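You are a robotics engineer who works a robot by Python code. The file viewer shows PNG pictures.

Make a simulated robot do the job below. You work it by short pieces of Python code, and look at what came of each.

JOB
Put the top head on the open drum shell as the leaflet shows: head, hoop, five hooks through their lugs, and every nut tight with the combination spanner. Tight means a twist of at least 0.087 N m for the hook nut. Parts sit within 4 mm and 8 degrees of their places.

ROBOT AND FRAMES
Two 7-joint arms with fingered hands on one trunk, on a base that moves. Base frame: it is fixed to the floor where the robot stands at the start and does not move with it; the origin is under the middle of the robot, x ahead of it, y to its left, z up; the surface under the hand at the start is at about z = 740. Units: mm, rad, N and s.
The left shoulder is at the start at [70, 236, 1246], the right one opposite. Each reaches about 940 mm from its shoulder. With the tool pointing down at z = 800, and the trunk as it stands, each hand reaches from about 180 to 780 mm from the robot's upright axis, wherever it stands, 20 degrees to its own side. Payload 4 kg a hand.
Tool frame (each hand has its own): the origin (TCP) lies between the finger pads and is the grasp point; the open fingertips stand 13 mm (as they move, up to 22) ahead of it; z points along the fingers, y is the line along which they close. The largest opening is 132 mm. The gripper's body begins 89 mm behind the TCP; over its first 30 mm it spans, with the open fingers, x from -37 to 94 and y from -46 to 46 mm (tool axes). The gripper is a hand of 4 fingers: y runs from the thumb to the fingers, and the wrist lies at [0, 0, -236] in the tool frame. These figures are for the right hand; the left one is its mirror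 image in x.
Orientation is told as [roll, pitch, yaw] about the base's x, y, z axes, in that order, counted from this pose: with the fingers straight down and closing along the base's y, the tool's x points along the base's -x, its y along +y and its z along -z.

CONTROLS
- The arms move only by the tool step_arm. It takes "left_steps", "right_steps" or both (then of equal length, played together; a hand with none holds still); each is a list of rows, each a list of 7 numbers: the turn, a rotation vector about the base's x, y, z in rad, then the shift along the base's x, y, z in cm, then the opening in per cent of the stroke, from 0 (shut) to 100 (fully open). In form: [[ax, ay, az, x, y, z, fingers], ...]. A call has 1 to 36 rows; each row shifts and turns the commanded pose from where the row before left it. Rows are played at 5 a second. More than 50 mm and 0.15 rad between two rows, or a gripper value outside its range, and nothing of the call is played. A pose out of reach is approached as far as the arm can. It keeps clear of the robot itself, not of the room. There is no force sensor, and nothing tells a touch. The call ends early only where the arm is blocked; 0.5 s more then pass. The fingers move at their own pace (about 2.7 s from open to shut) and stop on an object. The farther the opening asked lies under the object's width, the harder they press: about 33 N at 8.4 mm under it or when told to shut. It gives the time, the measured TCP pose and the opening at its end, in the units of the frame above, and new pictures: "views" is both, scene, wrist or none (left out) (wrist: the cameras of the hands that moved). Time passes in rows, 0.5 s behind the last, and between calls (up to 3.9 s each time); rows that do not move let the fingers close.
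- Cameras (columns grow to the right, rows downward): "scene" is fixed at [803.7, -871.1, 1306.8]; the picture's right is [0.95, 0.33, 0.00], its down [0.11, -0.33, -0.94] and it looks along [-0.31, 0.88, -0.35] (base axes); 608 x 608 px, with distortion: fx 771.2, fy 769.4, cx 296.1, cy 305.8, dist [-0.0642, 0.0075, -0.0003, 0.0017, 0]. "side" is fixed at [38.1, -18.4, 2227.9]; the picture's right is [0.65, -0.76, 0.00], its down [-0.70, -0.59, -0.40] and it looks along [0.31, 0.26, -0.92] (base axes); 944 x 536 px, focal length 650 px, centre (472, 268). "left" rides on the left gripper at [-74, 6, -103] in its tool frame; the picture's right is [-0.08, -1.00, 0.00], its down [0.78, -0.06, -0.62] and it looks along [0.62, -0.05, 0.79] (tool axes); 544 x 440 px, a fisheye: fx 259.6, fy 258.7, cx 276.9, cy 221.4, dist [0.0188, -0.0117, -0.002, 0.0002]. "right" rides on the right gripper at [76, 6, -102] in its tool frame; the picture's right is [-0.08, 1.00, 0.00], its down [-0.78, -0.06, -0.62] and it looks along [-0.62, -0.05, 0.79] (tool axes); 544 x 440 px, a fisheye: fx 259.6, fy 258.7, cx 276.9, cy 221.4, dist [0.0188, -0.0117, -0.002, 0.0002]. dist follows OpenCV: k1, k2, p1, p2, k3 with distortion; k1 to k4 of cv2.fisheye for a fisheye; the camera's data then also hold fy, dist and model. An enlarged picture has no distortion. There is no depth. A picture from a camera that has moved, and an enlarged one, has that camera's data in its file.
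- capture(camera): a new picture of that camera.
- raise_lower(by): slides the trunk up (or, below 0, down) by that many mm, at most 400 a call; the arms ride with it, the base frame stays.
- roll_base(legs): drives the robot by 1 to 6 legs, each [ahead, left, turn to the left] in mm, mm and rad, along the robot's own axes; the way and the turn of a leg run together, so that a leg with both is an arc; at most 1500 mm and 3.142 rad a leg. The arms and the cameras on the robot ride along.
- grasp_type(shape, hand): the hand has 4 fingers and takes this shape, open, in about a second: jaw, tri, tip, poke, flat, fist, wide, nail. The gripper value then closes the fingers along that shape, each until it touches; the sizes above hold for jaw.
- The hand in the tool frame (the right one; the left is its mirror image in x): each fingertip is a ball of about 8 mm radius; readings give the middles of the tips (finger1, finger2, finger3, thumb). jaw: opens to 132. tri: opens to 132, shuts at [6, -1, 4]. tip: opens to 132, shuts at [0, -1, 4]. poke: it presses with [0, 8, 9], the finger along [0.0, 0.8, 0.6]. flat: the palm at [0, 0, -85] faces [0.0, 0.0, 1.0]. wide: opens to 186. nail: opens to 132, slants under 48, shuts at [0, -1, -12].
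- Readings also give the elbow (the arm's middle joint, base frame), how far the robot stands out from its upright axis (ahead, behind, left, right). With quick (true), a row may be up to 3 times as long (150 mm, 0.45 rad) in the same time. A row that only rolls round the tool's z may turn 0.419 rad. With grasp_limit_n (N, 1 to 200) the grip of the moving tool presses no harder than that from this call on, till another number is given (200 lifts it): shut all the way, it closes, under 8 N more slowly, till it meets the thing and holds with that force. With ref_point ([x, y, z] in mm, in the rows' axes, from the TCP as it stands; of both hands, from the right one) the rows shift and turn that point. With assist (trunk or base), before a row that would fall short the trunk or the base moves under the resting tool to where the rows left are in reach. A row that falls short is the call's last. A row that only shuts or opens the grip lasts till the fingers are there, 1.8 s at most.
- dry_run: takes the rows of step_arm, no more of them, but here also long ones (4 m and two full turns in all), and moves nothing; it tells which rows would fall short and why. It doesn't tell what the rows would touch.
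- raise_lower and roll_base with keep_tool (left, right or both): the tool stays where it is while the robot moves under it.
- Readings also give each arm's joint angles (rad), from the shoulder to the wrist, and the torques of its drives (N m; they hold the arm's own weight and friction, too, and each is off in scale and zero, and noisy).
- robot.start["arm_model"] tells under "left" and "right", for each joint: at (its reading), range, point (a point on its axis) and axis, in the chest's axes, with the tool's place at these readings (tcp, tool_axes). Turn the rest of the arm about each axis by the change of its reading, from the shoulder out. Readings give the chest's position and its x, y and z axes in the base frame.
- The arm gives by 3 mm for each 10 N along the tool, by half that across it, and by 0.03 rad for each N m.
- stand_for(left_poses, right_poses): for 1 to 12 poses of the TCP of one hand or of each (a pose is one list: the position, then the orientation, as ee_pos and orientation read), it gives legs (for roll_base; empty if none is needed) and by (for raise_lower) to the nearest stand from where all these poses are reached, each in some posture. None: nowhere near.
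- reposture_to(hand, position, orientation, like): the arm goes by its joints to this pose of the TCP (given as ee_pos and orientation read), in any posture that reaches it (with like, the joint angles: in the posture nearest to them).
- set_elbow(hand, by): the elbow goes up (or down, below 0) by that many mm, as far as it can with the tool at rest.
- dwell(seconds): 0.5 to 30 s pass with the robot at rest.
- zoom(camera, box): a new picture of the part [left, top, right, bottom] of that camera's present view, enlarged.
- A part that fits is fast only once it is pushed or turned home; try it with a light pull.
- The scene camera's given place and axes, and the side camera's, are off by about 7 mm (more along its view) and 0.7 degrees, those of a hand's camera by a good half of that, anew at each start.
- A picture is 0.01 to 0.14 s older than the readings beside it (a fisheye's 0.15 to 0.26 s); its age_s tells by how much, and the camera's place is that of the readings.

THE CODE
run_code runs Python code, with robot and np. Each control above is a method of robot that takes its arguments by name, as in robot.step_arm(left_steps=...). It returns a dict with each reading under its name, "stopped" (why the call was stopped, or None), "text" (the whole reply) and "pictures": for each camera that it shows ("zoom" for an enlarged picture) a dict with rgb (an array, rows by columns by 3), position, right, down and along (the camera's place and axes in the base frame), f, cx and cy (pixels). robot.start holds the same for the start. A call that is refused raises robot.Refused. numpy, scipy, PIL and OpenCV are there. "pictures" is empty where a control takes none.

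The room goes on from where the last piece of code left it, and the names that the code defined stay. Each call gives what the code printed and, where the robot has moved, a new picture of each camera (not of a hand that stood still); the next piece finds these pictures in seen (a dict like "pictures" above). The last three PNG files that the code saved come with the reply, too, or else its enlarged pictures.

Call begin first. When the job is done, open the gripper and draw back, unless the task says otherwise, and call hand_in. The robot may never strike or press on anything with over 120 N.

Request:
begin()

```text
The code runs in /workdir/runs/start0.
time_s: 0.0
left_ee_pos: [342.9, 393.6, 1026.9]
left_orientation: [-0.001, -0.001, 0.0]
left_grip_width: 131.9
left_shape: jaw
left_fingertips: [[-23.3, 74.2, 5.4], [0.1, 73.5, 5.3], [22.9, 74.6, 5.4], [0.2, -76.3, 3.7]]
left_joint angles: [0.007, 2.243, -0.065, 2.391, -1.014, 0.401, -2.229]
left_joint torques: [7.25, 11.68, 5.95, -3.48, -0.26, 0.16, -0.18]
left_elbow: [100.4, 510.7, 1459.8]
right_ee_pos: [559.5, 8.4, 1059.7]
right_orientation: [-0.001, 0.002, 0.0]
right_grip_width: 131.9
right_shape: jaw
right_fingertips: [[22.9, 74.0, 5.6], [0.1, 74.1, 5.2], [-22.7, 73.7, 5.1], [-0.2, -75.0, 3.9]]
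right_joint angles: [1.993, 0.073, -1.824, 1.335, -1.461, 0.459, 1.232]
right_joint torques: [19.83, 2.13, 6.83, -4.89, 0.27, 0.1, -0.14]
right_elbow: [390.9, -231.9, 1381.0]
trunk travel left (down, up): [-725.0, 215.0]
robot x, y, heading: [-1.1, -0.4, -0.001]
stands out: [610.0, 288.0, 596.0, 302.0]
chest position: [3.7, 3.0, 1246.1]
chest axes: [[1.0, 0.0, -0.003], [0.0, 1.0, -0.0016], [0.003, 0.0016, 1.0]]
at 0 s; pictures: scene, right, left, side
```

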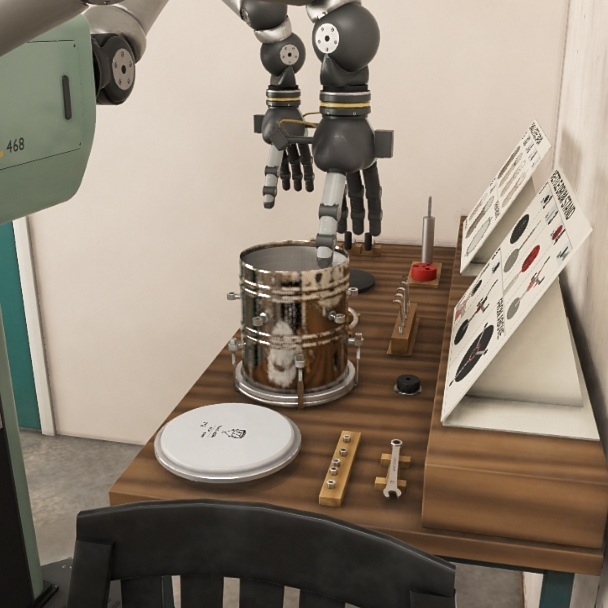

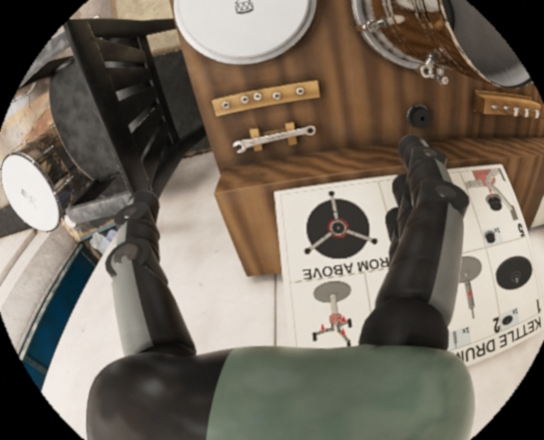

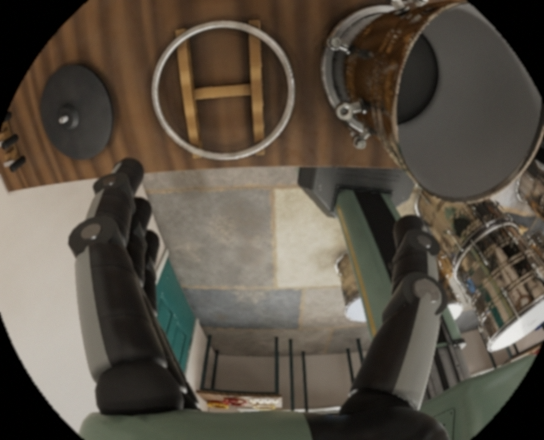

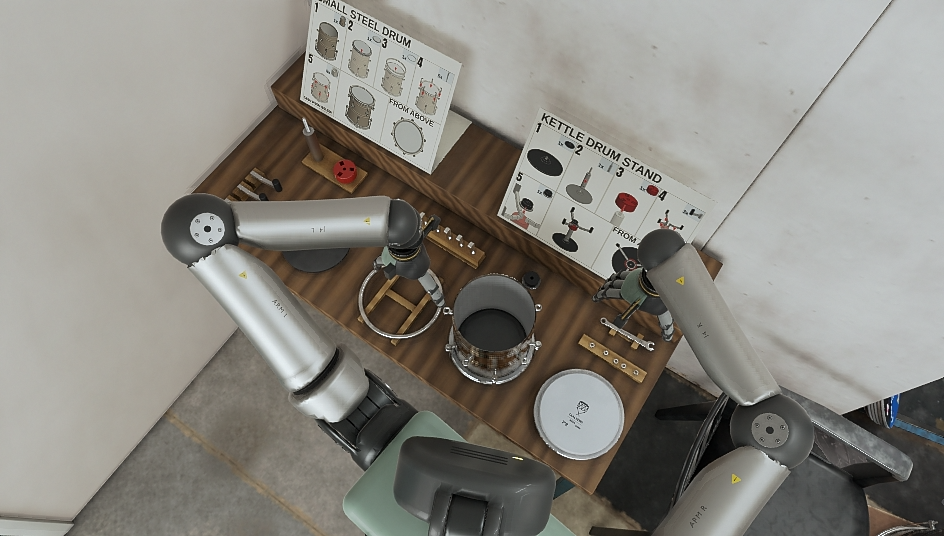

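```python
from PIL import Image
import cv2, json
print(robot.start.keys())
print(json.dumps(robot.start["arm_model"], default=str))
def save(p,name,scale=1):
    im=Image.fromarray(np.asarray(p['rgb'] if isinstance(p,dict) else p).astype(np.uint8))
    if scale!=1: im=im.resize((int(im.width*scale),int(im.height*scale)),Image.LANCZOS)
    im.save(name)
r=robot.zoom(camera='side',box=[290,0,475,185]); save(r['pictures']['zoom'],'a.png')
print({k:v for k,v in r['pictures']['zoom'].items() if k!='rgb'}, r['pictures']['zoom']['rgb'].shape)
r=robot.zoom(camera='side',box=[420,250,570,400]); save(r['pictures']['zoom'],'b.png')
r=robot.zoom(camera='scene',box=[215,225,425,435]); save(r['pictures']['zoom'],'c.png')
print(r['text'])
```

```text
dict_keys(['stopped', 'text', 'time_s', 'left_ee_pos', 'left_orientation', 'left_grip_width', 'left_shape', 'left_fingertips', 'left_joint angles', 'left_joint torques', 'left_elbow', 'right_ee_pos', 'right_orientation', 'right_grip_width', 'right_shape', 'right_fingertips', 'right_joint angles', 'right_joint torques', 'right_elbow', 'trunk travel left (down, up)', 'robot x, y, heading', 'stands out', 'chest position', 'chest axes', 'pictures', 'arm_model'])
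{"left": {"at": [0.00646, 2.2424, -0.06493, 2.39128, -1.01421, 0.40055, -2.22931], "range": [[-1.15192, 2.96706], [-0.40143, 2.56563], [-2.56563, 2.56563], [0.03491, 2.51327], [-1.46608, 1.46608], [-2.00713, 2.00713], [-3.00197, 3.00197]], "point": [[66.2, 160.2, 0.7], [66.2, 233.5, 0.9], [65.6, 315.0, 65.8], [95.5, 506.3, 216.1], [310.2, 371.5, 92.9], [334.8, 390.4, 20.8], [335.1, 390.5, -34.2]], "axis": [[0.0, -1.0, -0.0016], [1.0, 0.0, 0.0095], [0.0059, -0.7818, -0.6234], [-0.0574, 0.6222, -0.7808], [-0.7262, -0.5627, -0.395], [-0.612, 0.7908, -0.0014], [-0.0052, -0.0022, 1.0]], "slides": [false, false, false, false, false, false, false], "tcp": [336.0, 390.9, -215.6], "tool_axes": [[-1.0, 0.0, -0.0052], [-0.0001, 1.0, 0.0022], [0.0052, 0.0022, -1.0]]}, "right": {"at": [1.99299, 0.07383, -1.82387, 1.33448, -1.46049, 0.45832, 1.2329], "range": [[-1.15192, 2.96706], [-0.40143, 2.56563], [-2.56563, 2.56563], [0.03491, 2.51327], [-1.46608, 1.46608], [-2.00713, 2.00713], [-3.00197, 3.00197]], "point": [[66.2, -164.3, 0.2], [66.2, -237.5, 0.1], [160.9, -245.3, 43.0], [387.1, -233.1, 136.8], [519.0, 15.8, 124.1], [552.1, 4.4, 53.9], [552.4, 4.5, -1.1]], "axis": [[0.0, -1.0, -0.0016], [0.4126, 0.0015, -0.9109], [0.9084, -0.0744, 0.4114], [-0.3826, 0.2482, 0.8899], [0.8438, -0.2985, 0.446], [0.3319, 0.9433, 0.0034], [0.005, 0.0019, -1.0]], "slides": [false, false, false, false, false, false, false], "tcp": [553.3, 4.8, -182.5], "tool_axes": [[-1.0, 0.0004, -0.005], [0.0004, 1.0, 0.0019], [0.005, 0.0019, -1.0]]}}
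{'position': array([  38.1,  -18.4, 2227.9]), 'right': array([ 0.6484, -0.7613,  0.    ]), 'down': array([-0.6968, -0.5935, -0.4027]), 'along': array([ 0.3066,  0.2611, -0.9153]), 'f': 1881.7, 'cx': 731.3, 'cy': 776.5, 'age_s': 0.072} (536, 944, 3)
2.88 times; it has an f, cx and cy of its own
at 0 s; pictures: a.png, b.png, c.png
```

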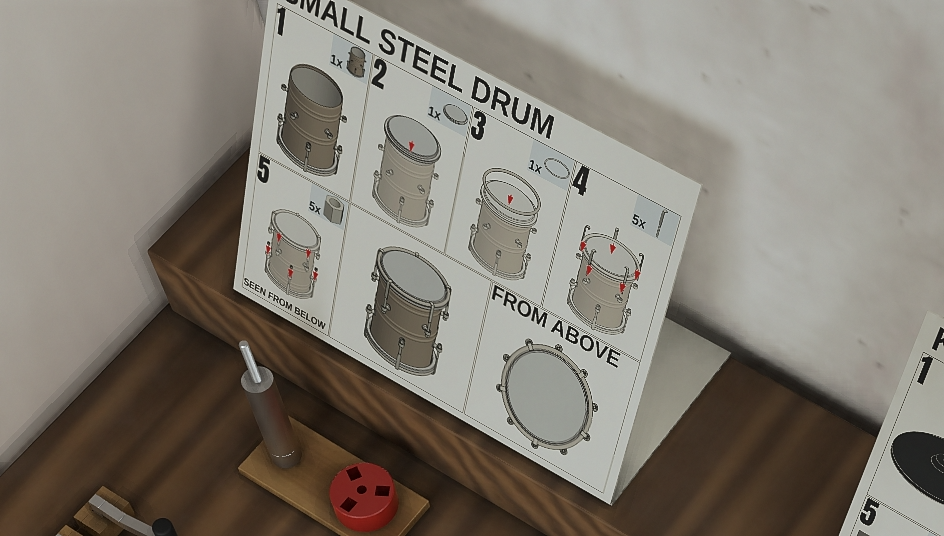

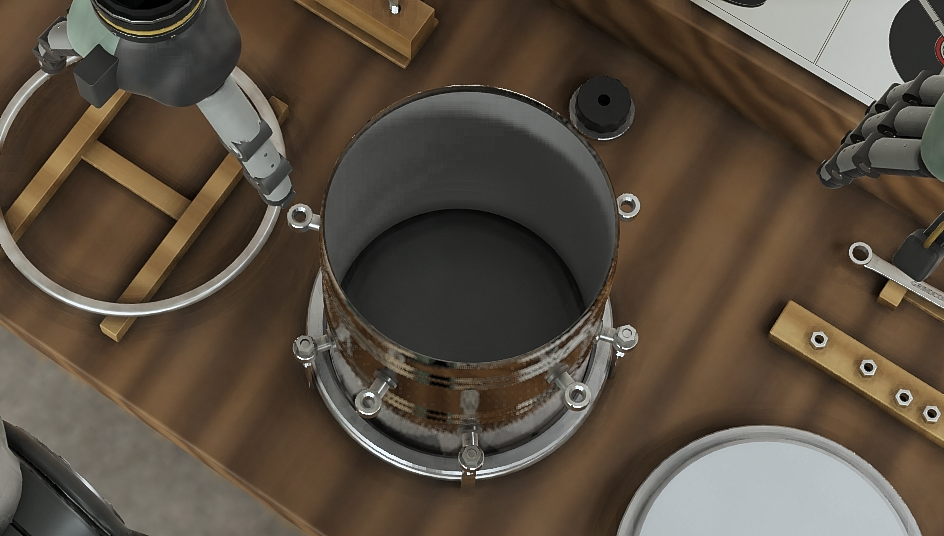

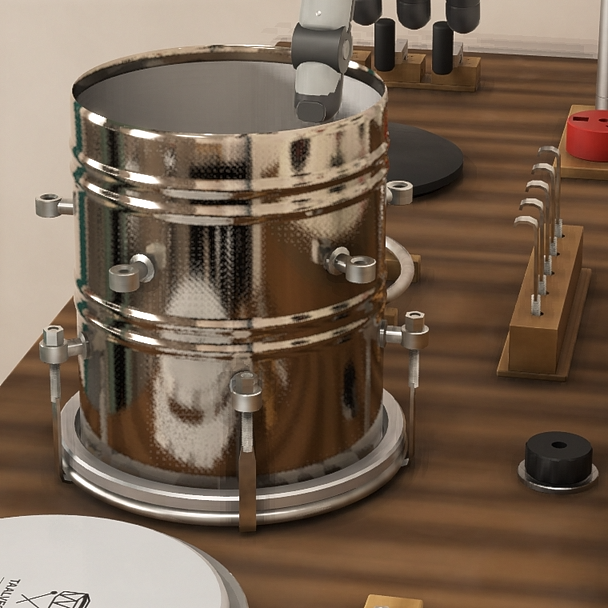

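```python
r=robot.zoom(camera='side',box=[300,55,400,135]); save(r['pictures']['zoom'],'a.png');print(r['text'])
r=robot.zoom(camera='side',box=[365,45,465,125]); save(r['pictures']['zoom'],'b.png');print(r['text'])
r=robot.zoom(camera='scene',box=[310,405,440,535]); save(r['pictures']['zoom'],'c.png')
print(r['text'])
```

```text
6.70 times; it has an f, cx and cy of its own
6.70 times; it has an f, cx and cy of its own
4.61 times; it has an f, cx and cy of its own
at 0 s; pictures: a.png, b.png, c.png
```

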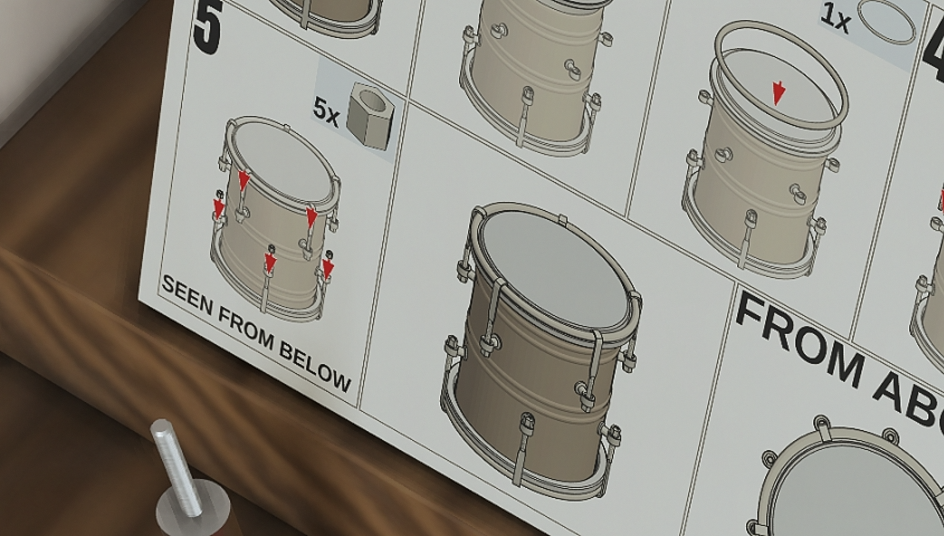

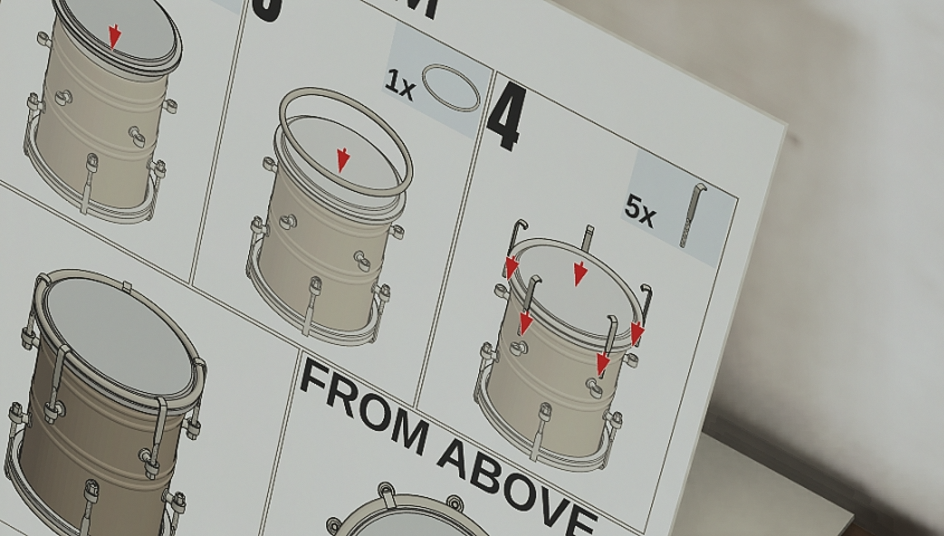

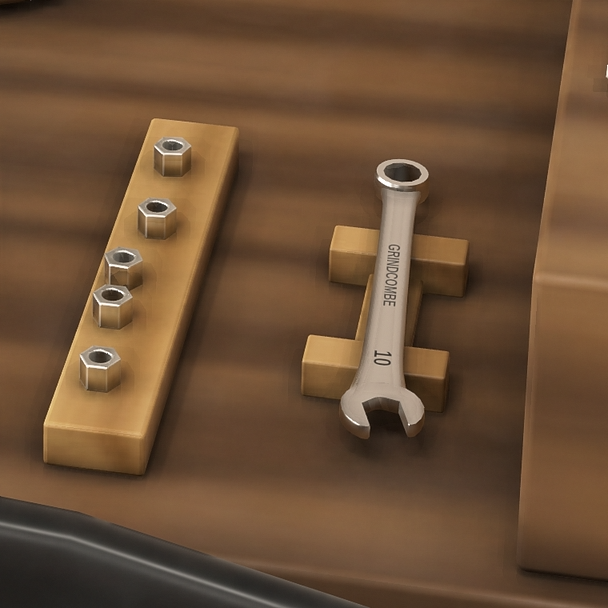

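```python
from scipy.spatial.transform import Rotation as Rot
from scipy.optimize import least_squares
np.set_printoptions(precision=2,suppress=True,linewidth=160)
for k,p in robot.start['pictures'].items():
    print(k,{a:b for a,b in p.items() if a!='rgb'})
def camR(p): 
    M=np.array([p['right'],p['down'],p['along']],float).T
    u,s,vt=np.linalg.svd(M); return u@vt
def Kof(p): return np.array([[p['f'],0,p['cx']],[0,p.get('fy',p['f']),p['cy']],[0,0,1.]])
def unproj(p,uv):
    uv=np.asarray(uv,float).reshape(-1,1,2)
    K=Kof(p)
    if 'dist' in p and p['dist'] is not None:
        if 'fish' in str(p.get('model','')):
            xy=(uv[:,0,:]-K[:2,2])/np.array([K[0,0],K[1,1]])
            td=np.linalg.norm(xy,axis=1); th=td.copy(); k=p['dist']
            for i in range(20):
                th=td/(1+k[0]*th**2+k[1]*th**4+k[2]*th**6+k[3]*th**8)
            return np.c_[xy/np.maximum(td,1e-9)[:,None]*np.sin(th)[:,None],np.cos(th)]
        n=cv2.undistortPoints(uv,K,np.array(p['dist'],float))[:,0,:]
    else: n=(uv[:,0,:]-K[:2,2])/np.array([K[0,0],K[1,1]])
    d=np.c_[n,np.ones(len(n))]
    return d/np.linalg.norm(d,axis=1)[:,None]
def ray(p,uv):
    d=unproj(p,uv)@camR(p).T
    return np.array(p['position'],float),d
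def projc(p,X):
    K=Kof(p)
    if 'dist' in p and p['dist'] is not None:
        k=p['dist']
        if 'fish' in str(p.get('model','')):
            r=np.linalg.norm(X[:,:2],axis=1); th=np.arctan2(r,X[:,2])
            td=th*(1+k[0]*th**2+k[1]*th**4+k[2]*th**6+k[3]*th**8)
            n=X[:,:2]/np.maximum(r,1e-9)[:,None]*td[:,None]
        else:
            return cv2.projectPoints(X.reshape(-1,1,3),np.zeros(3),np.zeros(3),K,np.array(k,float))[0][:,0,:]
    else: n=X[:,:2]/X[:,2:]
    return n*np.array([K[0,0],K[1,1]])+K[:2,2]
def proj(p,P):
    P=np.asarray(P,float).reshape(-1,3)
    return projc(p,(P-np.array(p['position'],float))@camR(p))
def onz(p,uv,z):
    o,d=ray(p,uv); return o+d*((z-o[2])/d[:,2])[:,None]
def tri(*obs):
    A=np.zeros((3,3));b=np.zeros(3);L=[]
    for p,uv in obs:
        o,d=ray(p,uv); d=d[0]; M=np.eye(3)-np.outer(d,d); A+=M;b+=M@o;L.append((M,o))
    X=np.linalg.solve(A,b)
    return X,[round(float(np.linalg.norm(M@(X-o))),2) for M,o in L]
S0=robot.start['pictures']
zs=robot.zoom(camera='side',box=[420,250,570,400])['pictures']['zoom']
zc=robot.zoom(camera='scene',box=[215,225,425,435])['pictures']['zoom']
for n,a,b in [('lug',(368,402),(50,200)),('lug',(577,395),(124,269)),('lug',(628,205),(361,261)),('lownut',(471,456),(54,328)),('lownut',(627,334),(245,377)),('knob',(604,100),(558,445))]:
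    print(n,tri((zs,a),(zc,b)))
```

```text
scene {'position': array([ 803.7, -871.1, 1306.8]), 'right': array([0.95, 0.33, 0.  ]), 'down': array([ 0.11, -0.33, -0.94]), 'along': array([-0.31,  0.88, -0.35]), 'f': 771.2, 'cx': 296.1, 'cy': 305.8, 'fy': 769.4, 'dist': array([-0.06,  0.01, -0.  ,  0.  ,  0.  ]), 'model': 'radial', 'age_s': 0.085}
right {'position': array([ 485.1,   15.5, 1162. ]), 'right': array([ 0.08,  1.  , -0.  ]), 'down': array([ 0.79, -0.06,  0.62]), 'along': array([ 0.61, -0.05, -0.79]), 'f': 259.6, 'cx': 276.9, 'cy': 221.4, 'fy': 258.7, 'dist': array([ 0.02, -0.01, -0.  ,  0.  ]), 'model': 'fisheye', 'age_s': 0.216}
left {'position': array([ 417.1,  400.3, 1127.8]), 'right': array([ 0.08, -1.  ,  0.  ]), 'down': array([-0.78, -0.06,  0.62]), 'along': array([-0.62, -0.05, -0.79]), 'f': 259.6, 'cx': 276.9, 'cy': 221.4, 'fy': 258.7, 'dist': array([ 0.02, -0.01, -0.  ,  0.  ]), 'model': 'fisheye', 'age_s': 0.209}
side {'position': array([  38.1,  -18.4, 2227.9]), 'right': array([ 0.65, -0.76,  0.  ]), 'down': array([-0.7 , -0.59, -0.4 ]), 'along': array([ 0.31,  0.26, -0.92]), 'f': 649.5, 'cx': 472.0, 'cy': 268.0, 'age_s': 0.072}
lug (array([312.3 , 232.79, 876.28]), [2.39, 2.39])
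lug (array([395.54, 139.88, 879.06]), [2.78, 2.78])
lug (array([510.29, 191.35, 879.34]), [2.73, 2.73])
lownut (array([338.71, 172.41, 824.04]), [1.8, 1.8])
lownut (array([461.01, 146.92, 823.7 ]), [3.29, 3.29])
knob (array([606.4 , 272.15, 749.08]), [2.54, 2.54])
at 0 s; pictures: 008_zoom.png, 009_zoom.png
```

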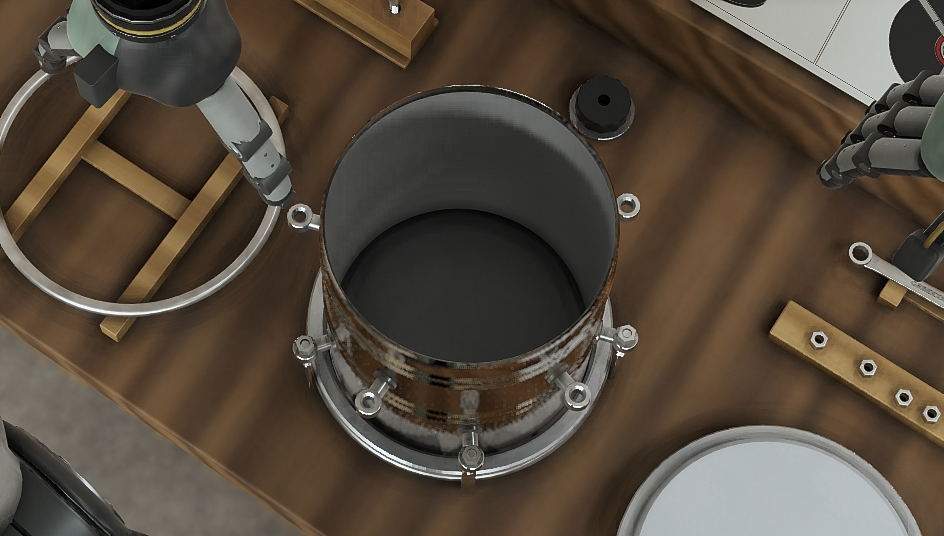

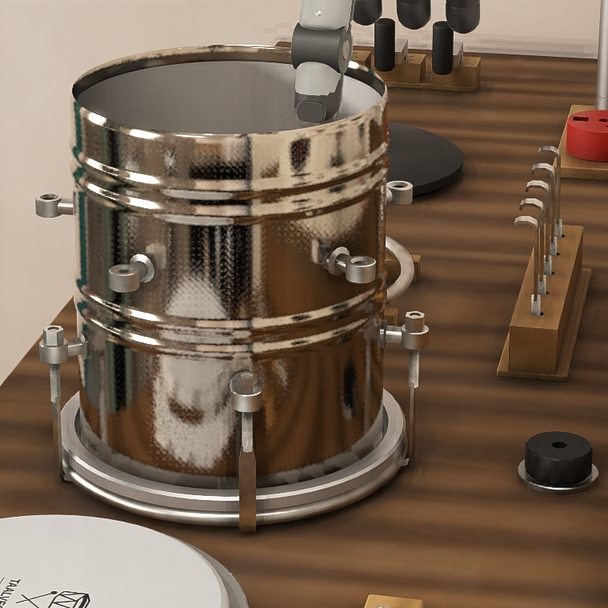

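```python
R0=np.diag([-1.,1,-1])
def ori2R(o): return Rot.from_euler('xyz',o).as_matrix()@R0
def R2ori(R): return Rot.from_matrix(R@R0).as_euler('xyz')
def Rz(d): return Rot.from_euler('z',d,degrees=True).as_matrix()
def Ry(d): return Rot.from_euler('y',d,degrees=True).as_matrix()
def Rx(d): return Rot.from_euler('x',d,degrees=True).as_matrix()
r=robot.zoom(camera='right',box=[160,0,340,170]); save(r['pictures']['zoom'],'a.png');print(r['text'], r.keys())
r=robot.zoom(camera='scene',box=[145,380,315,510]); save(r['pictures']['zoom'],'b.png')
r=robot.zoom(camera='scene',box=[365,270,445,365]); save(r['pictures']['zoom'],'c.png')
print(robot.dwell(seconds=0.5)['text'])
```

```text
1.97 times; it has an f, cx and cy of its own dict_keys(['stopped', 'text', '1.97 times; it has an f, cx and cy of its own', 'pictures'])
time_s: 0.5
left_ee_pos: [342.9, 393.7, 1027.0]
left_orientation: [-0.001, 0.001, 0.0]
left_grip_width: 131.9
left_shape: jaw
left_fingertips: [[-23.3, 74.2, 5.4], [0.1, 73.5, 5.3], [22.9, 74.6, 5.4], [0.2, -76.3, 3.7]]
left_joint angles: [0.007, 2.243, -0.066, 2.391, -1.014, 0.401, -2.231]
left_joint torques: [7.54, 10.79, 5.48, -3.31, -0.25, 0.09, -0.25]
left_elbow: [100.4, 510.7, 1459.8]
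right_ee_pos: [559.3, 8.0, 1059.8]
right_orientation: [-0.001, 0.002, 0.0]
right_grip_width: 131.9
right_shape: jaw
right_fingertips: [[22.9, 74.0, 5.6], [0.1, 74.1, 5.2], [-22.7, 73.7, 5.1], [-0.2, -75.0, 3.9]]
right_joint angles: [1.993, 0.073, -1.824, 1.335, -1.463, 0.459, 1.232]
right_joint torques: [20.47, 2.12, 6.98, -4.69, 0.2, 0.09, -0.15]
right_elbow: [391.3, -231.7, 1380.0]
trunk travel left (down, up): [-725.0, 215.0]
robot x, y, heading: [-1.1, -0.4, -0.001]
stands out: [610.0, 288.0, 596.0, 302.0]
chest position: [3.8, 3.0, 1246.1]
chest axes: [[1.0, 0.0, -0.0031], [0.0, 1.0, -0.0016], [0.0031, 0.0016, 1.0]]
at 1 s; pictures: scene, side, a.png, b.png, c.png
```

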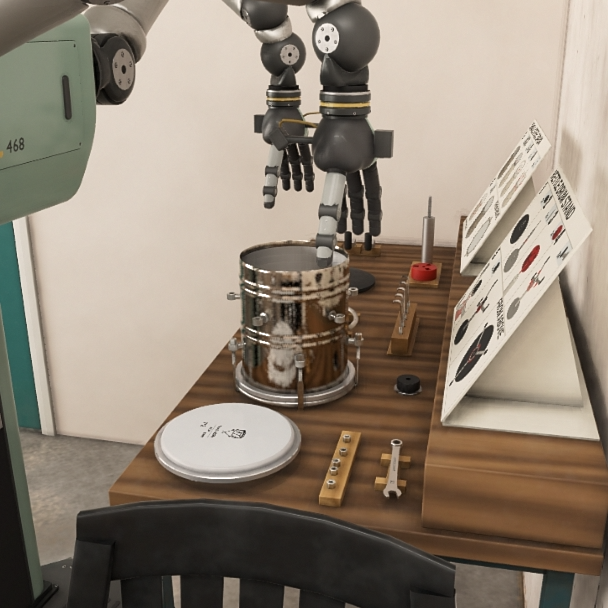

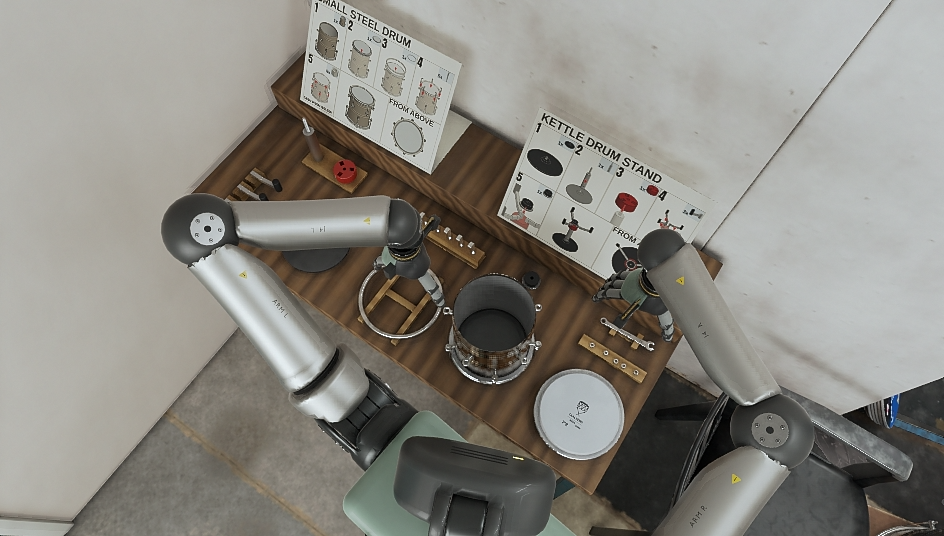

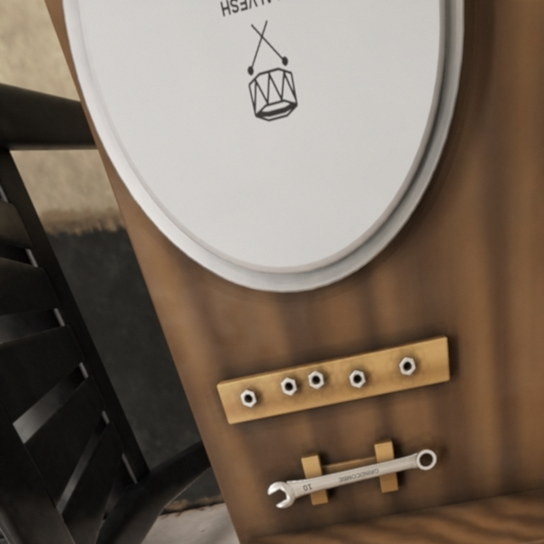

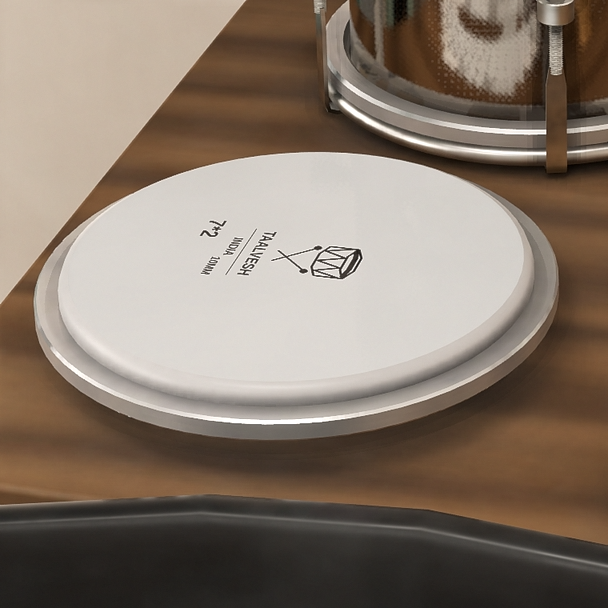

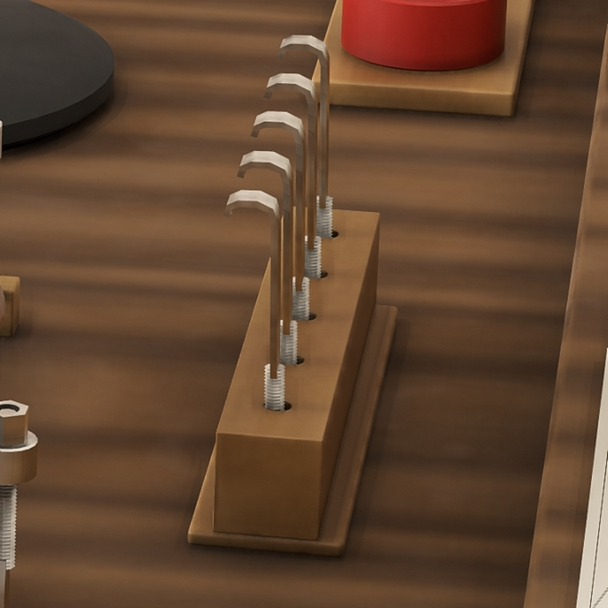

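```python
ST={}
CMD={}
GR={'left':100.,'right':100.}
def upd(r):
    for k,v in r.items():
        if k not in('text','pictures'): ST[k]=v
    return r
def meas(h): return np.array(ST[h+'_ee_pos'],float),ori2R(ST[h+'_orientation'])
def sync(h=None):
    for x in ([h] if h else ['left','right']): CMD[x]=meas(x)
upd(robot.dwell(seconds=0.5)); sync()
def err(h):
    p,R=meas(h); return p-CMD[h][0], np.degrees(Rot.from_matrix(R@CMD[h][1].T).as_rotvec())
def show(h):
    e=err(h)
    print(h,'pos',np.array(ST[h+'_ee_pos']),'ori',np.degrees(ST[h+'_orientation']),'w',ST[h+'_grip_width'],'err',e[0],e[1],'q',np.array(ST[h+'_joint angles']))
def nrows(a,b,v,w):
    return max(int(np.ceil(np.linalg.norm(b[0]-a[0])/v-1e-6)),int(np.ceil(np.linalg.norm(Rot.from_matrix(b[1]@a[1].T).as_rotvec())/w-1e-6)),1)
def interp(a,b,n):
    rv=Rot.from_matrix(b[1]@a[1].T).as_rotvec()
    return [(a[0]+(b[0]-a[0])*i/n,Rot.from_rotvec(rv*i/n).as_matrix()@a[1]) for i in range(1,n+1)]
def torows(start,poses,g):
    rows=[];a=start
    for i,b in enumerate(poses):
        gi=b[2] if len(b)>2 else g
        rows.append([float(x) for x in Rot.from_matrix(b[1]@a[1].T).as_rotvec()]+[float(x) for x in (b[0]-a[0])/10]+[float(gi)]); a=b
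    return rows
LAST={}
def play(paths,views='none',**kw):
    n=len(list(paths.values())[0]); r=None
    for i in range(0,n,36):
        args={}
        for h,P in paths.items(): args[h+'_steps']=torows(CMD[h],P[i:i+36],GR[h])
        r=upd(robot.step_arm(views=views,**args,**kw)); LAST['r']=r
        for h,P in paths.items():
            b=P[i:i+36][-1]; CMD[h]=(np.array(b[0],float),b[1])
            if len(b)>2: GR[h]=b[2]
        if r['stopped']:
            print('STOPPED',r['stopped'])
            for h in paths: show(h); sync(h)
            raise RuntimeError('stopped')
    return r
def tgt(h,p=None,R=None,d=None):
    p=CMD[h][0] if p is None else np.array(p,float)
    if d is not None: p=p+np.array(d,float)
    return (p,CMD[h][1] if R is None else R)
def go(h,p=None,R=None,d=None,g=None,v=35,w=0.12,**kw):
    b=tgt(h,p,R,d)
    if g is not None: GR[h]=float(g)
    return play({h:interp(CMD[h],b,nrows(CMD[h],b,v,w))},**kw)
def go2(L,Rr,v=35,w=0.12,**kw):
    n=max(nrows(CMD['left'],L,v,w),nrows(CMD['right'],Rr,v,w))
    return play({'left':interp(CMD['left'],L,n),'right':interp(CMD['right'],Rr,n)},**kw)
def dry(h,*targets,v=35,w=0.12):
    r=robot.dry_run(**{h+'_steps':torows(CMD[h],list(targets),GR[h])}); return r['text']
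def cap(c):
    p=robot.capture(camera=c)['pictures'][c]; p['cam']=c
    if c in('left','right'): p['tool']=meas(c)
    return p
def zoom(c,box):
    p=robot.zoom(camera=c,box=[int(round(x)) for x in box])['pictures']['zoom']; p['cam']=c
    if c in('left','right'): p['tool']=meas(c)
    return p
print(dry('right',tgt('right',[400,-10,1000])))
go('right',[330,-20,960]); show('right'); print(LAST['r']['text'])
V=[cap('right')]
```

```text
every row is in reach
right fingertips at the last pose, as now bent (base frame): [[376.0, 63.0, 996.0], [399.0, 63.0, 996.0], [422.0, 63.0, 996.0], [398.0, -86.0, 997.0]]
right pos [327.9 -20.7 960.3] ori [-0.06  0.11  0.  ] w 131.9 err [-2.1 -0.7  0.3] [0. 0. 0.] q [ 2.    0.21 -1.87  2.3  -1.14  0.19  2.07]
time_s: 3.8
left_ee_pos: [342.7, 393.7, 1026.9]
left_orientation: [-0.001, 0.001, 0.0]
left_grip_width: 131.9
left_shape: jaw
left_fingertips: [[-23.3, 74.2, 5.4], [0.1, 73.5, 5.3], [22.9, 74.6, 5.4], [0.2, -76.3, 3.7]]
left_joint angles: [0.003, 2.241, -0.065, 2.388, -1.014, 0.401, -2.232]
left_joint torques: [6.98, 11.75, 6.22, -3.51, -0.18, 0.1, -0.21]
left_elbow: [101.5, 509.4, 1458.1]
right_ee_pos: [327.9, -20.7, 960.3]
right_orientation: [-0.001, 0.002, 0.0]
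right_grip_width: 131.9
right_shape: jaw
right_fingertips: [[22.9, 74.0, 5.6], [0.1, 74.1, 5.2], [-22.7, 73.7, 5.1], [-0.2, -75.0, 3.9]]
right_joint angles: [2.005, 0.206, -1.866, 2.297, -1.143, 0.188, 2.068]
right_joint torques: [14.57, 1.52, 6.87, -2.97, 0.23, 0.12, -0.09]
right_elbow: [389.2, -277.4, 1383.2]
right joints allow a turn about the tool's z of: [0.873, -5.061]
trunk travel left (down, up): [-725.0, 215.0]
robot x, y, heading: [-1.1, -0.4, -0.001]
stands out: [469.0, 288.0, 596.0, 354.0]
chest position: [4.3, 1.6, 1244.8]
chest axes: [[1.0, 0.0, -0.0025], [0.0, 1.0, -0.0015], [0.0025, 0.0015, 1.0]]
at 4 s; pictures: scene, right, side
```

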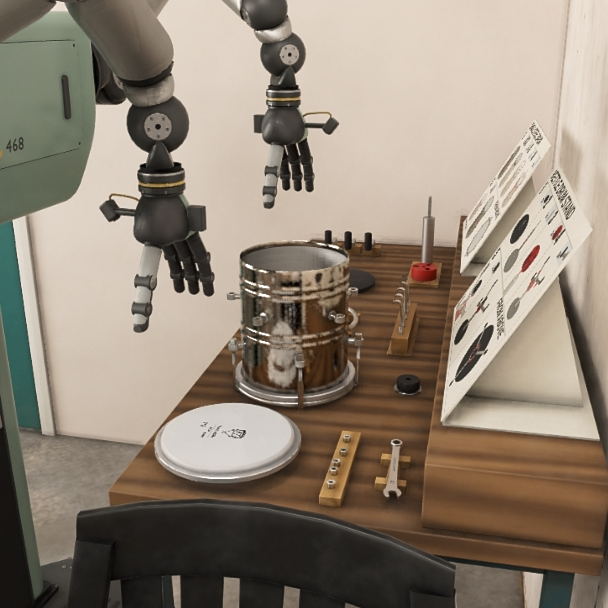

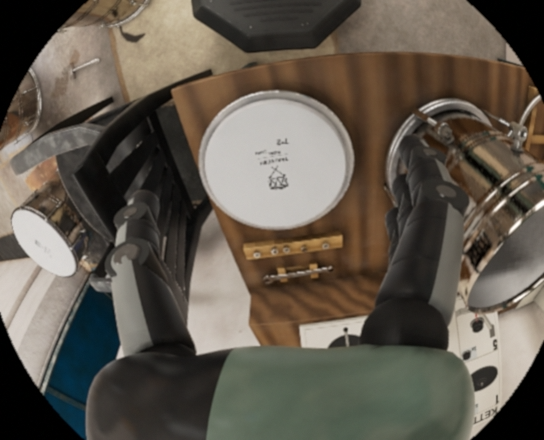

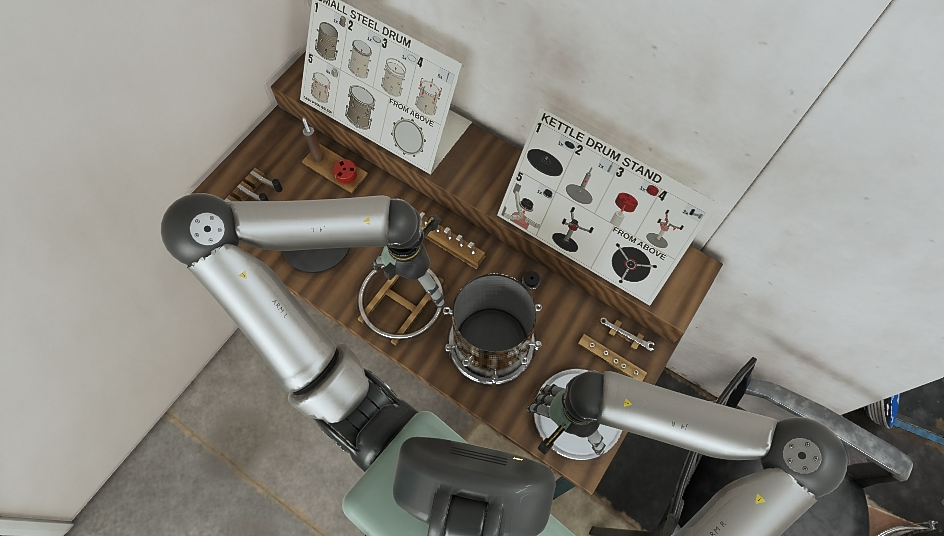

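```python
np.set_printoptions(precision=3,suppress=True,linewidth=160)
def rel(p):
    t,R=p['tool']; return R.T@(np.array(p['position'])-t), np.degrees(Rot.from_matrix(R.T@camR(p)).as_rotvec())
for h in['right','left']:
    p=dict(S0[h]); p['tool']=(np.array(robot.start[h+'_ee_pos']),ori2R(robot.start[h+'_orientation'])); print(h,'start',rel(p))
    for i in range(3):
        p=cap(h); print(h,rel(p),p['position'],p['along'],p['dist'])
    p=zoom(h,[200,100,300,200]); print(h,rel(p),{k:v for k,v in p.items() if k not in('rgb','tool')})
print(repr(ST['right_ee_pos']),repr(ST['right_orientation']))
for i in range(4):
    upd(robot.dwell(seconds=0.5)); print(ST['right_ee_pos'],ST['right_orientation'],cap('right')['position'],ST['right_joint angles'],ST['right_joint torques'])
save(np.zeros((8,8,3)),'a.png')
```

```text
right start (array([  74.604,    6.998, -102.158]), array([-28.967, -31.327,  90.661]))
right (array([  73.707,    6.697, -103.26 ]), array([-28.895, -31.337,  90.643])) [ 254.4  -13.9 1063.7] [ 0.614 -0.05  -0.788] [ 0.019 -0.012 -0.002  0.   ]
right (array([  73.707,    6.697, -103.26 ]), array([-28.895, -31.337,  90.643])) [ 254.4  -13.9 1063.7] [ 0.614 -0.05  -0.788] [ 0.019 -0.012 -0.002  0.   ]
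right (array([  73.707,    6.697, -103.26 ]), array([-28.895, -31.337,  90.643])) [ 254.4  -13.9 1063.7] [ 0.614 -0.05  -0.788] [ 0.019 -0.012 -0.002  0.   ]
right (array([  73.707,    6.697, -103.26 ]), array([-28.895, -31.337,  90.643])) {'position': array([ 254.4,  -13.9, 1063.7]), 'right': array([ 0.079,  0.997, -0.002]), 'down': array([ 0.786, -0.061,  0.616]), 'along': array([ 0.614, -0.05 , -0.788]), 'f': 1241.1, 'cx': 416.6, 'cy': 646.7, 'age_s': 0.206, 'cam': 'right'}
left start (array([ -74.301,    6.599, -100.832]), array([-29.037,  31.335, -90.537]))
left (array([ -74.199,    6.799, -100.881]), array([-28.939,  31.333, -90.52 ])) [ 417.   400.6 1127.7] [-0.616 -0.049 -0.786] [ 0.019 -0.012 -0.002  0.   ]
left (array([ -74.199,    6.799, -100.881]), array([-28.939,  31.333, -90.52 ])) [ 417.   400.6 1127.7] [-0.616 -0.049 -0.786] [ 0.019 -0.012 -0.002  0.   ]
left (array([ -74.199,    6.799, -100.881]), array([-28.939,  31.333, -90.52 ])) [ 417.   400.6 1127.7] [-0.616 -0.049 -0.786] [ 0.019 -0.012 -0.002  0.   ]
left (array([ -74.199,    6.799, -100.881]), array([-28.939,  31.333, -90.52 ])) {'position': array([ 417. ,  400.6, 1127.7]), 'right': array([ 0.076, -0.997,  0.002]), 'down': array([-0.784, -0.059,  0.618]), 'along': array([-0.616, -0.049, -0.786]), 'f': 1241.1, 'cx': 416.6, 'cy': 646.7, 'age_s': 0.233, 'cam': 'left'}
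[327.9, -20.7, 960.3] [-0.001, 0.002, 0.0]
[327.9, -20.8, 960.4] [-0.001, 0.002, 0.0] [ 254.4  -14.  1063.8] [2.005, 0.208, -1.866, 2.297, -1.143, 0.188, 2.068] [14.26, 0.86, 6.6, -3.46, 0.25, 0.06, -0.16]
[327.9, -20.9, 960.3] [-0.001, 0.002, 0.0] [ 254.4  -14.  1063.7] [2.005, 0.208, -1.866, 2.297, -1.143, 0.188, 2.068] [14.12, 0.96, 6.5, -3.2, 0.29, 0.07, -0.14]
[327.8, -20.9, 960.3] [-0.001, 0.002, 0.0] [ 254.4  -14.  1063.7] [2.005, 0.206, -1.866, 2.297, -1.143, 0.188, 2.068] [14.51, 1.28, 6.39, -3.2, 0.26, 0.06, -0.1]
[327.8, -20.9, 960.3] [-0.001, 0.002, 0.0] [ 254.4  -14.  1063.7] [2.005, 0.206, -1.866, 2.297, -1.143, 0.188, 2.068] [14.53, 1.48, 6.29, -3.32, 0.26, 0.04, -0.15]
at 6 s; pictures: scene, side, a.png
```

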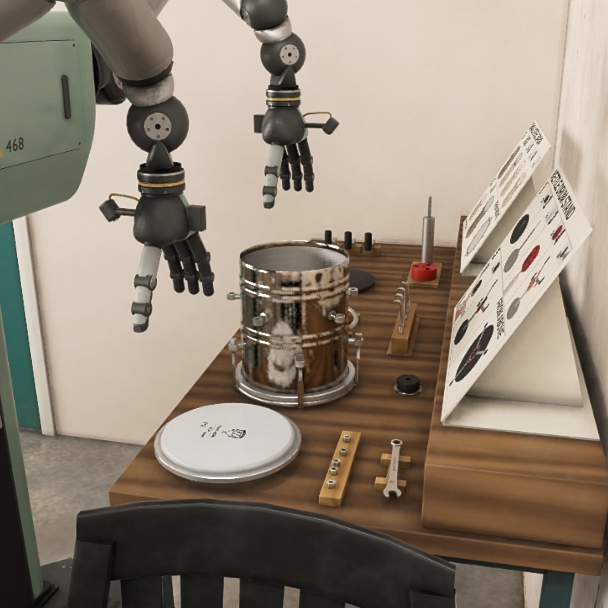

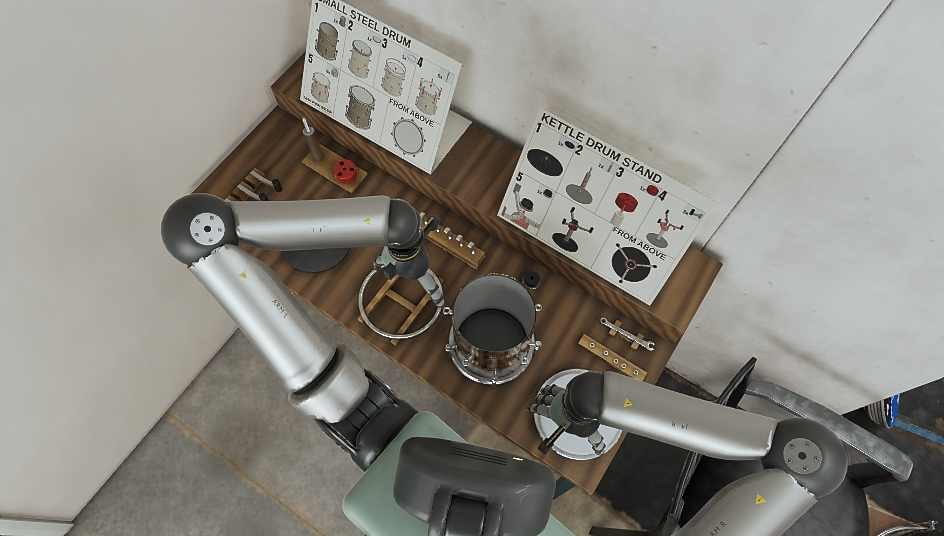

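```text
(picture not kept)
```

```python
import pickle
def zat(c,P,half,base=None):
    b=base if base is not None else cap(c)
    uv=proj(b,P)[0]; dist=np.linalg.norm(np.array(P,float)-b['position']); s=half/dist*b['f']
    H,W=b['rgb'].shape[:2]
    s=max(s,9)
    box=[max(uv[0]-s,0),max(uv[1]-s,0),min(uv[0]+s,W),min(uv[1]+s,H)]
    if box[2]-box[0]<16 or box[3]-box[1]<16: return None
    return zoom(c,box)
def sheet(ims,name,cols=3,size=400):
    ims=[i['rgb'] if isinstance(i,dict) else i for i in ims if i is not None]
    rows=(len(ims)+cols-1)//cols
    S=Image.new('RGB',(cols*size,rows*size))
    for k,i in enumerate(ims):
        im=Image.fromarray(np.asarray(i).astype(np.uint8)); s=size/max(im.size)
        S.paste(im.resize((int(im.width*s),int(im.height*s)),Image.LANCZOS),((k%cols)*size,(k//cols)*size))
    S.save(name)
print(onz(S0['side'],[(579,414),(613,358),(627,334),(535,414),(624,414)],760))
CAL=[]
def calshot(h,pts):
    upd(robot.dwell(seconds=0.5))
    b=cap(h); zs=[zat(h,P,s,b) for P,s in pts]
    CAL.append(dict(h=h,base=b,z=zs,st=dict(ST)))
PTS=[([415,-5,765],60),([570,-5,755],75)]
calshot('right',PTS)
for p,R in [([420,-10,900],R0),([500,-10,900],R0),([480,-40,910],Rz(40)@R0),([480,0,910],Rz(-50)@R0),([480,20,920],Rz(-90)@R0),([420,-20,880],Ry(20)@R0),([450,-10,880],Rx(20)@Ry(-15)@R0)]:
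    t=dry('right',(np.array(p,float),R))
    if not t.startswith('every'): print(t); continue
    go('right',p,R); calshot('right',PTS); show('right'); print(rel(CAL[-1]['base']))
sheet([z for c in CAL for z in c['z']],'a.png',4,300)
```

```text
[[412.832 -15.07  760.   ]
 [568.351   2.16  760.   ]
 [637.584  10.955 760.   ]
 [348.727  60.194 760.   ]
 [478.393 -92.045 760.   ]]
right pos [417.3 -10.9 900.4] ori [-0.057  0.    -0.057] w 131.9 err [-2.7 -0.9  0.4] [-0.057  0.    -0.057] q [ 1.887  0.171 -2.025  1.977 -1.087  0.133  1.768]
(array([  75.007,    6.424, -100.806]), array([-28.901, -31.31 ,  90.613]))
right pos [498.2 -11.2 901.1] ori [-0.057  0.    -0.057] w 131.9 err [-1.8 -1.2  1.1] [-0.057  0.    -0.057] q [ 1.876  0.138 -2.08   1.696 -1.073  0.241  1.543]
(array([  74.807,    6.625, -100.607]), array([-28.928, -31.328,  90.681]))
right pos [478.6 -40.8 911.7] ori [ 0.344  0.057 39.763] w 131.9 err [-1.4 -0.8  1.7] [ 0.227  0.264 -0.237] q [ 1.988  0.202 -2.164  1.85  -0.977  0.262  0.909]
(array([  74.125,    6.398, -102.289]), array([-28.857, -31.231,  90.487]))
right pos [478.9  -0.3 911.1] ori [ -0.057  -0.286 -50.077] w 131.9 err [-1.1 -0.3  1.1] [-0.256 -0.14  -0.077] q [ 1.812  0.162 -1.939  1.733 -1.213  0.176  2.435]
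(array([  74.406,    7.3  , -101.481]), array([-28.942, -31.298,  90.721]))
right pos [481.3  16.7 917.8] ori [ -0.115  -0.057 -87.147] w 131.9 err [ 1.3 -3.3 -2.2] [-0.06   0.113  2.853] q [ 1.616  0.157 -1.677  1.641 -1.468  0.037  3.005]
(array([  76.792,    5.828, -103.389]), array([-28.992, -31.122,  90.609]))
right pos [419.1 -22.2 880.6] ori [ 0.917 19.882  2.807] w 131.9 err [-0.9 -2.2  0.6] [ 0.864 -0.097  2.495] q [ 1.763  0.166 -2.056  1.66  -1.134  0.492  1.428]
(array([  75.258,    6.805, -101.889]), array([-28.894, -31.202,  90.69 ]))
right pos [449.7 -12.  879. ] ori [ 19.996 -14.954  -2.922] w 131.9 err [-0.3 -2.  -1. ] [-0.691 -0.831  2.151] q [ 1.719  0.496 -2.047  2.168 -0.81  -0.386  1.532]
(array([  75.913,    5.695, -103.325]), array([-28.915, -31.248,  90.619]))
at 25 s; pictures: scene, right, side, a.png
```

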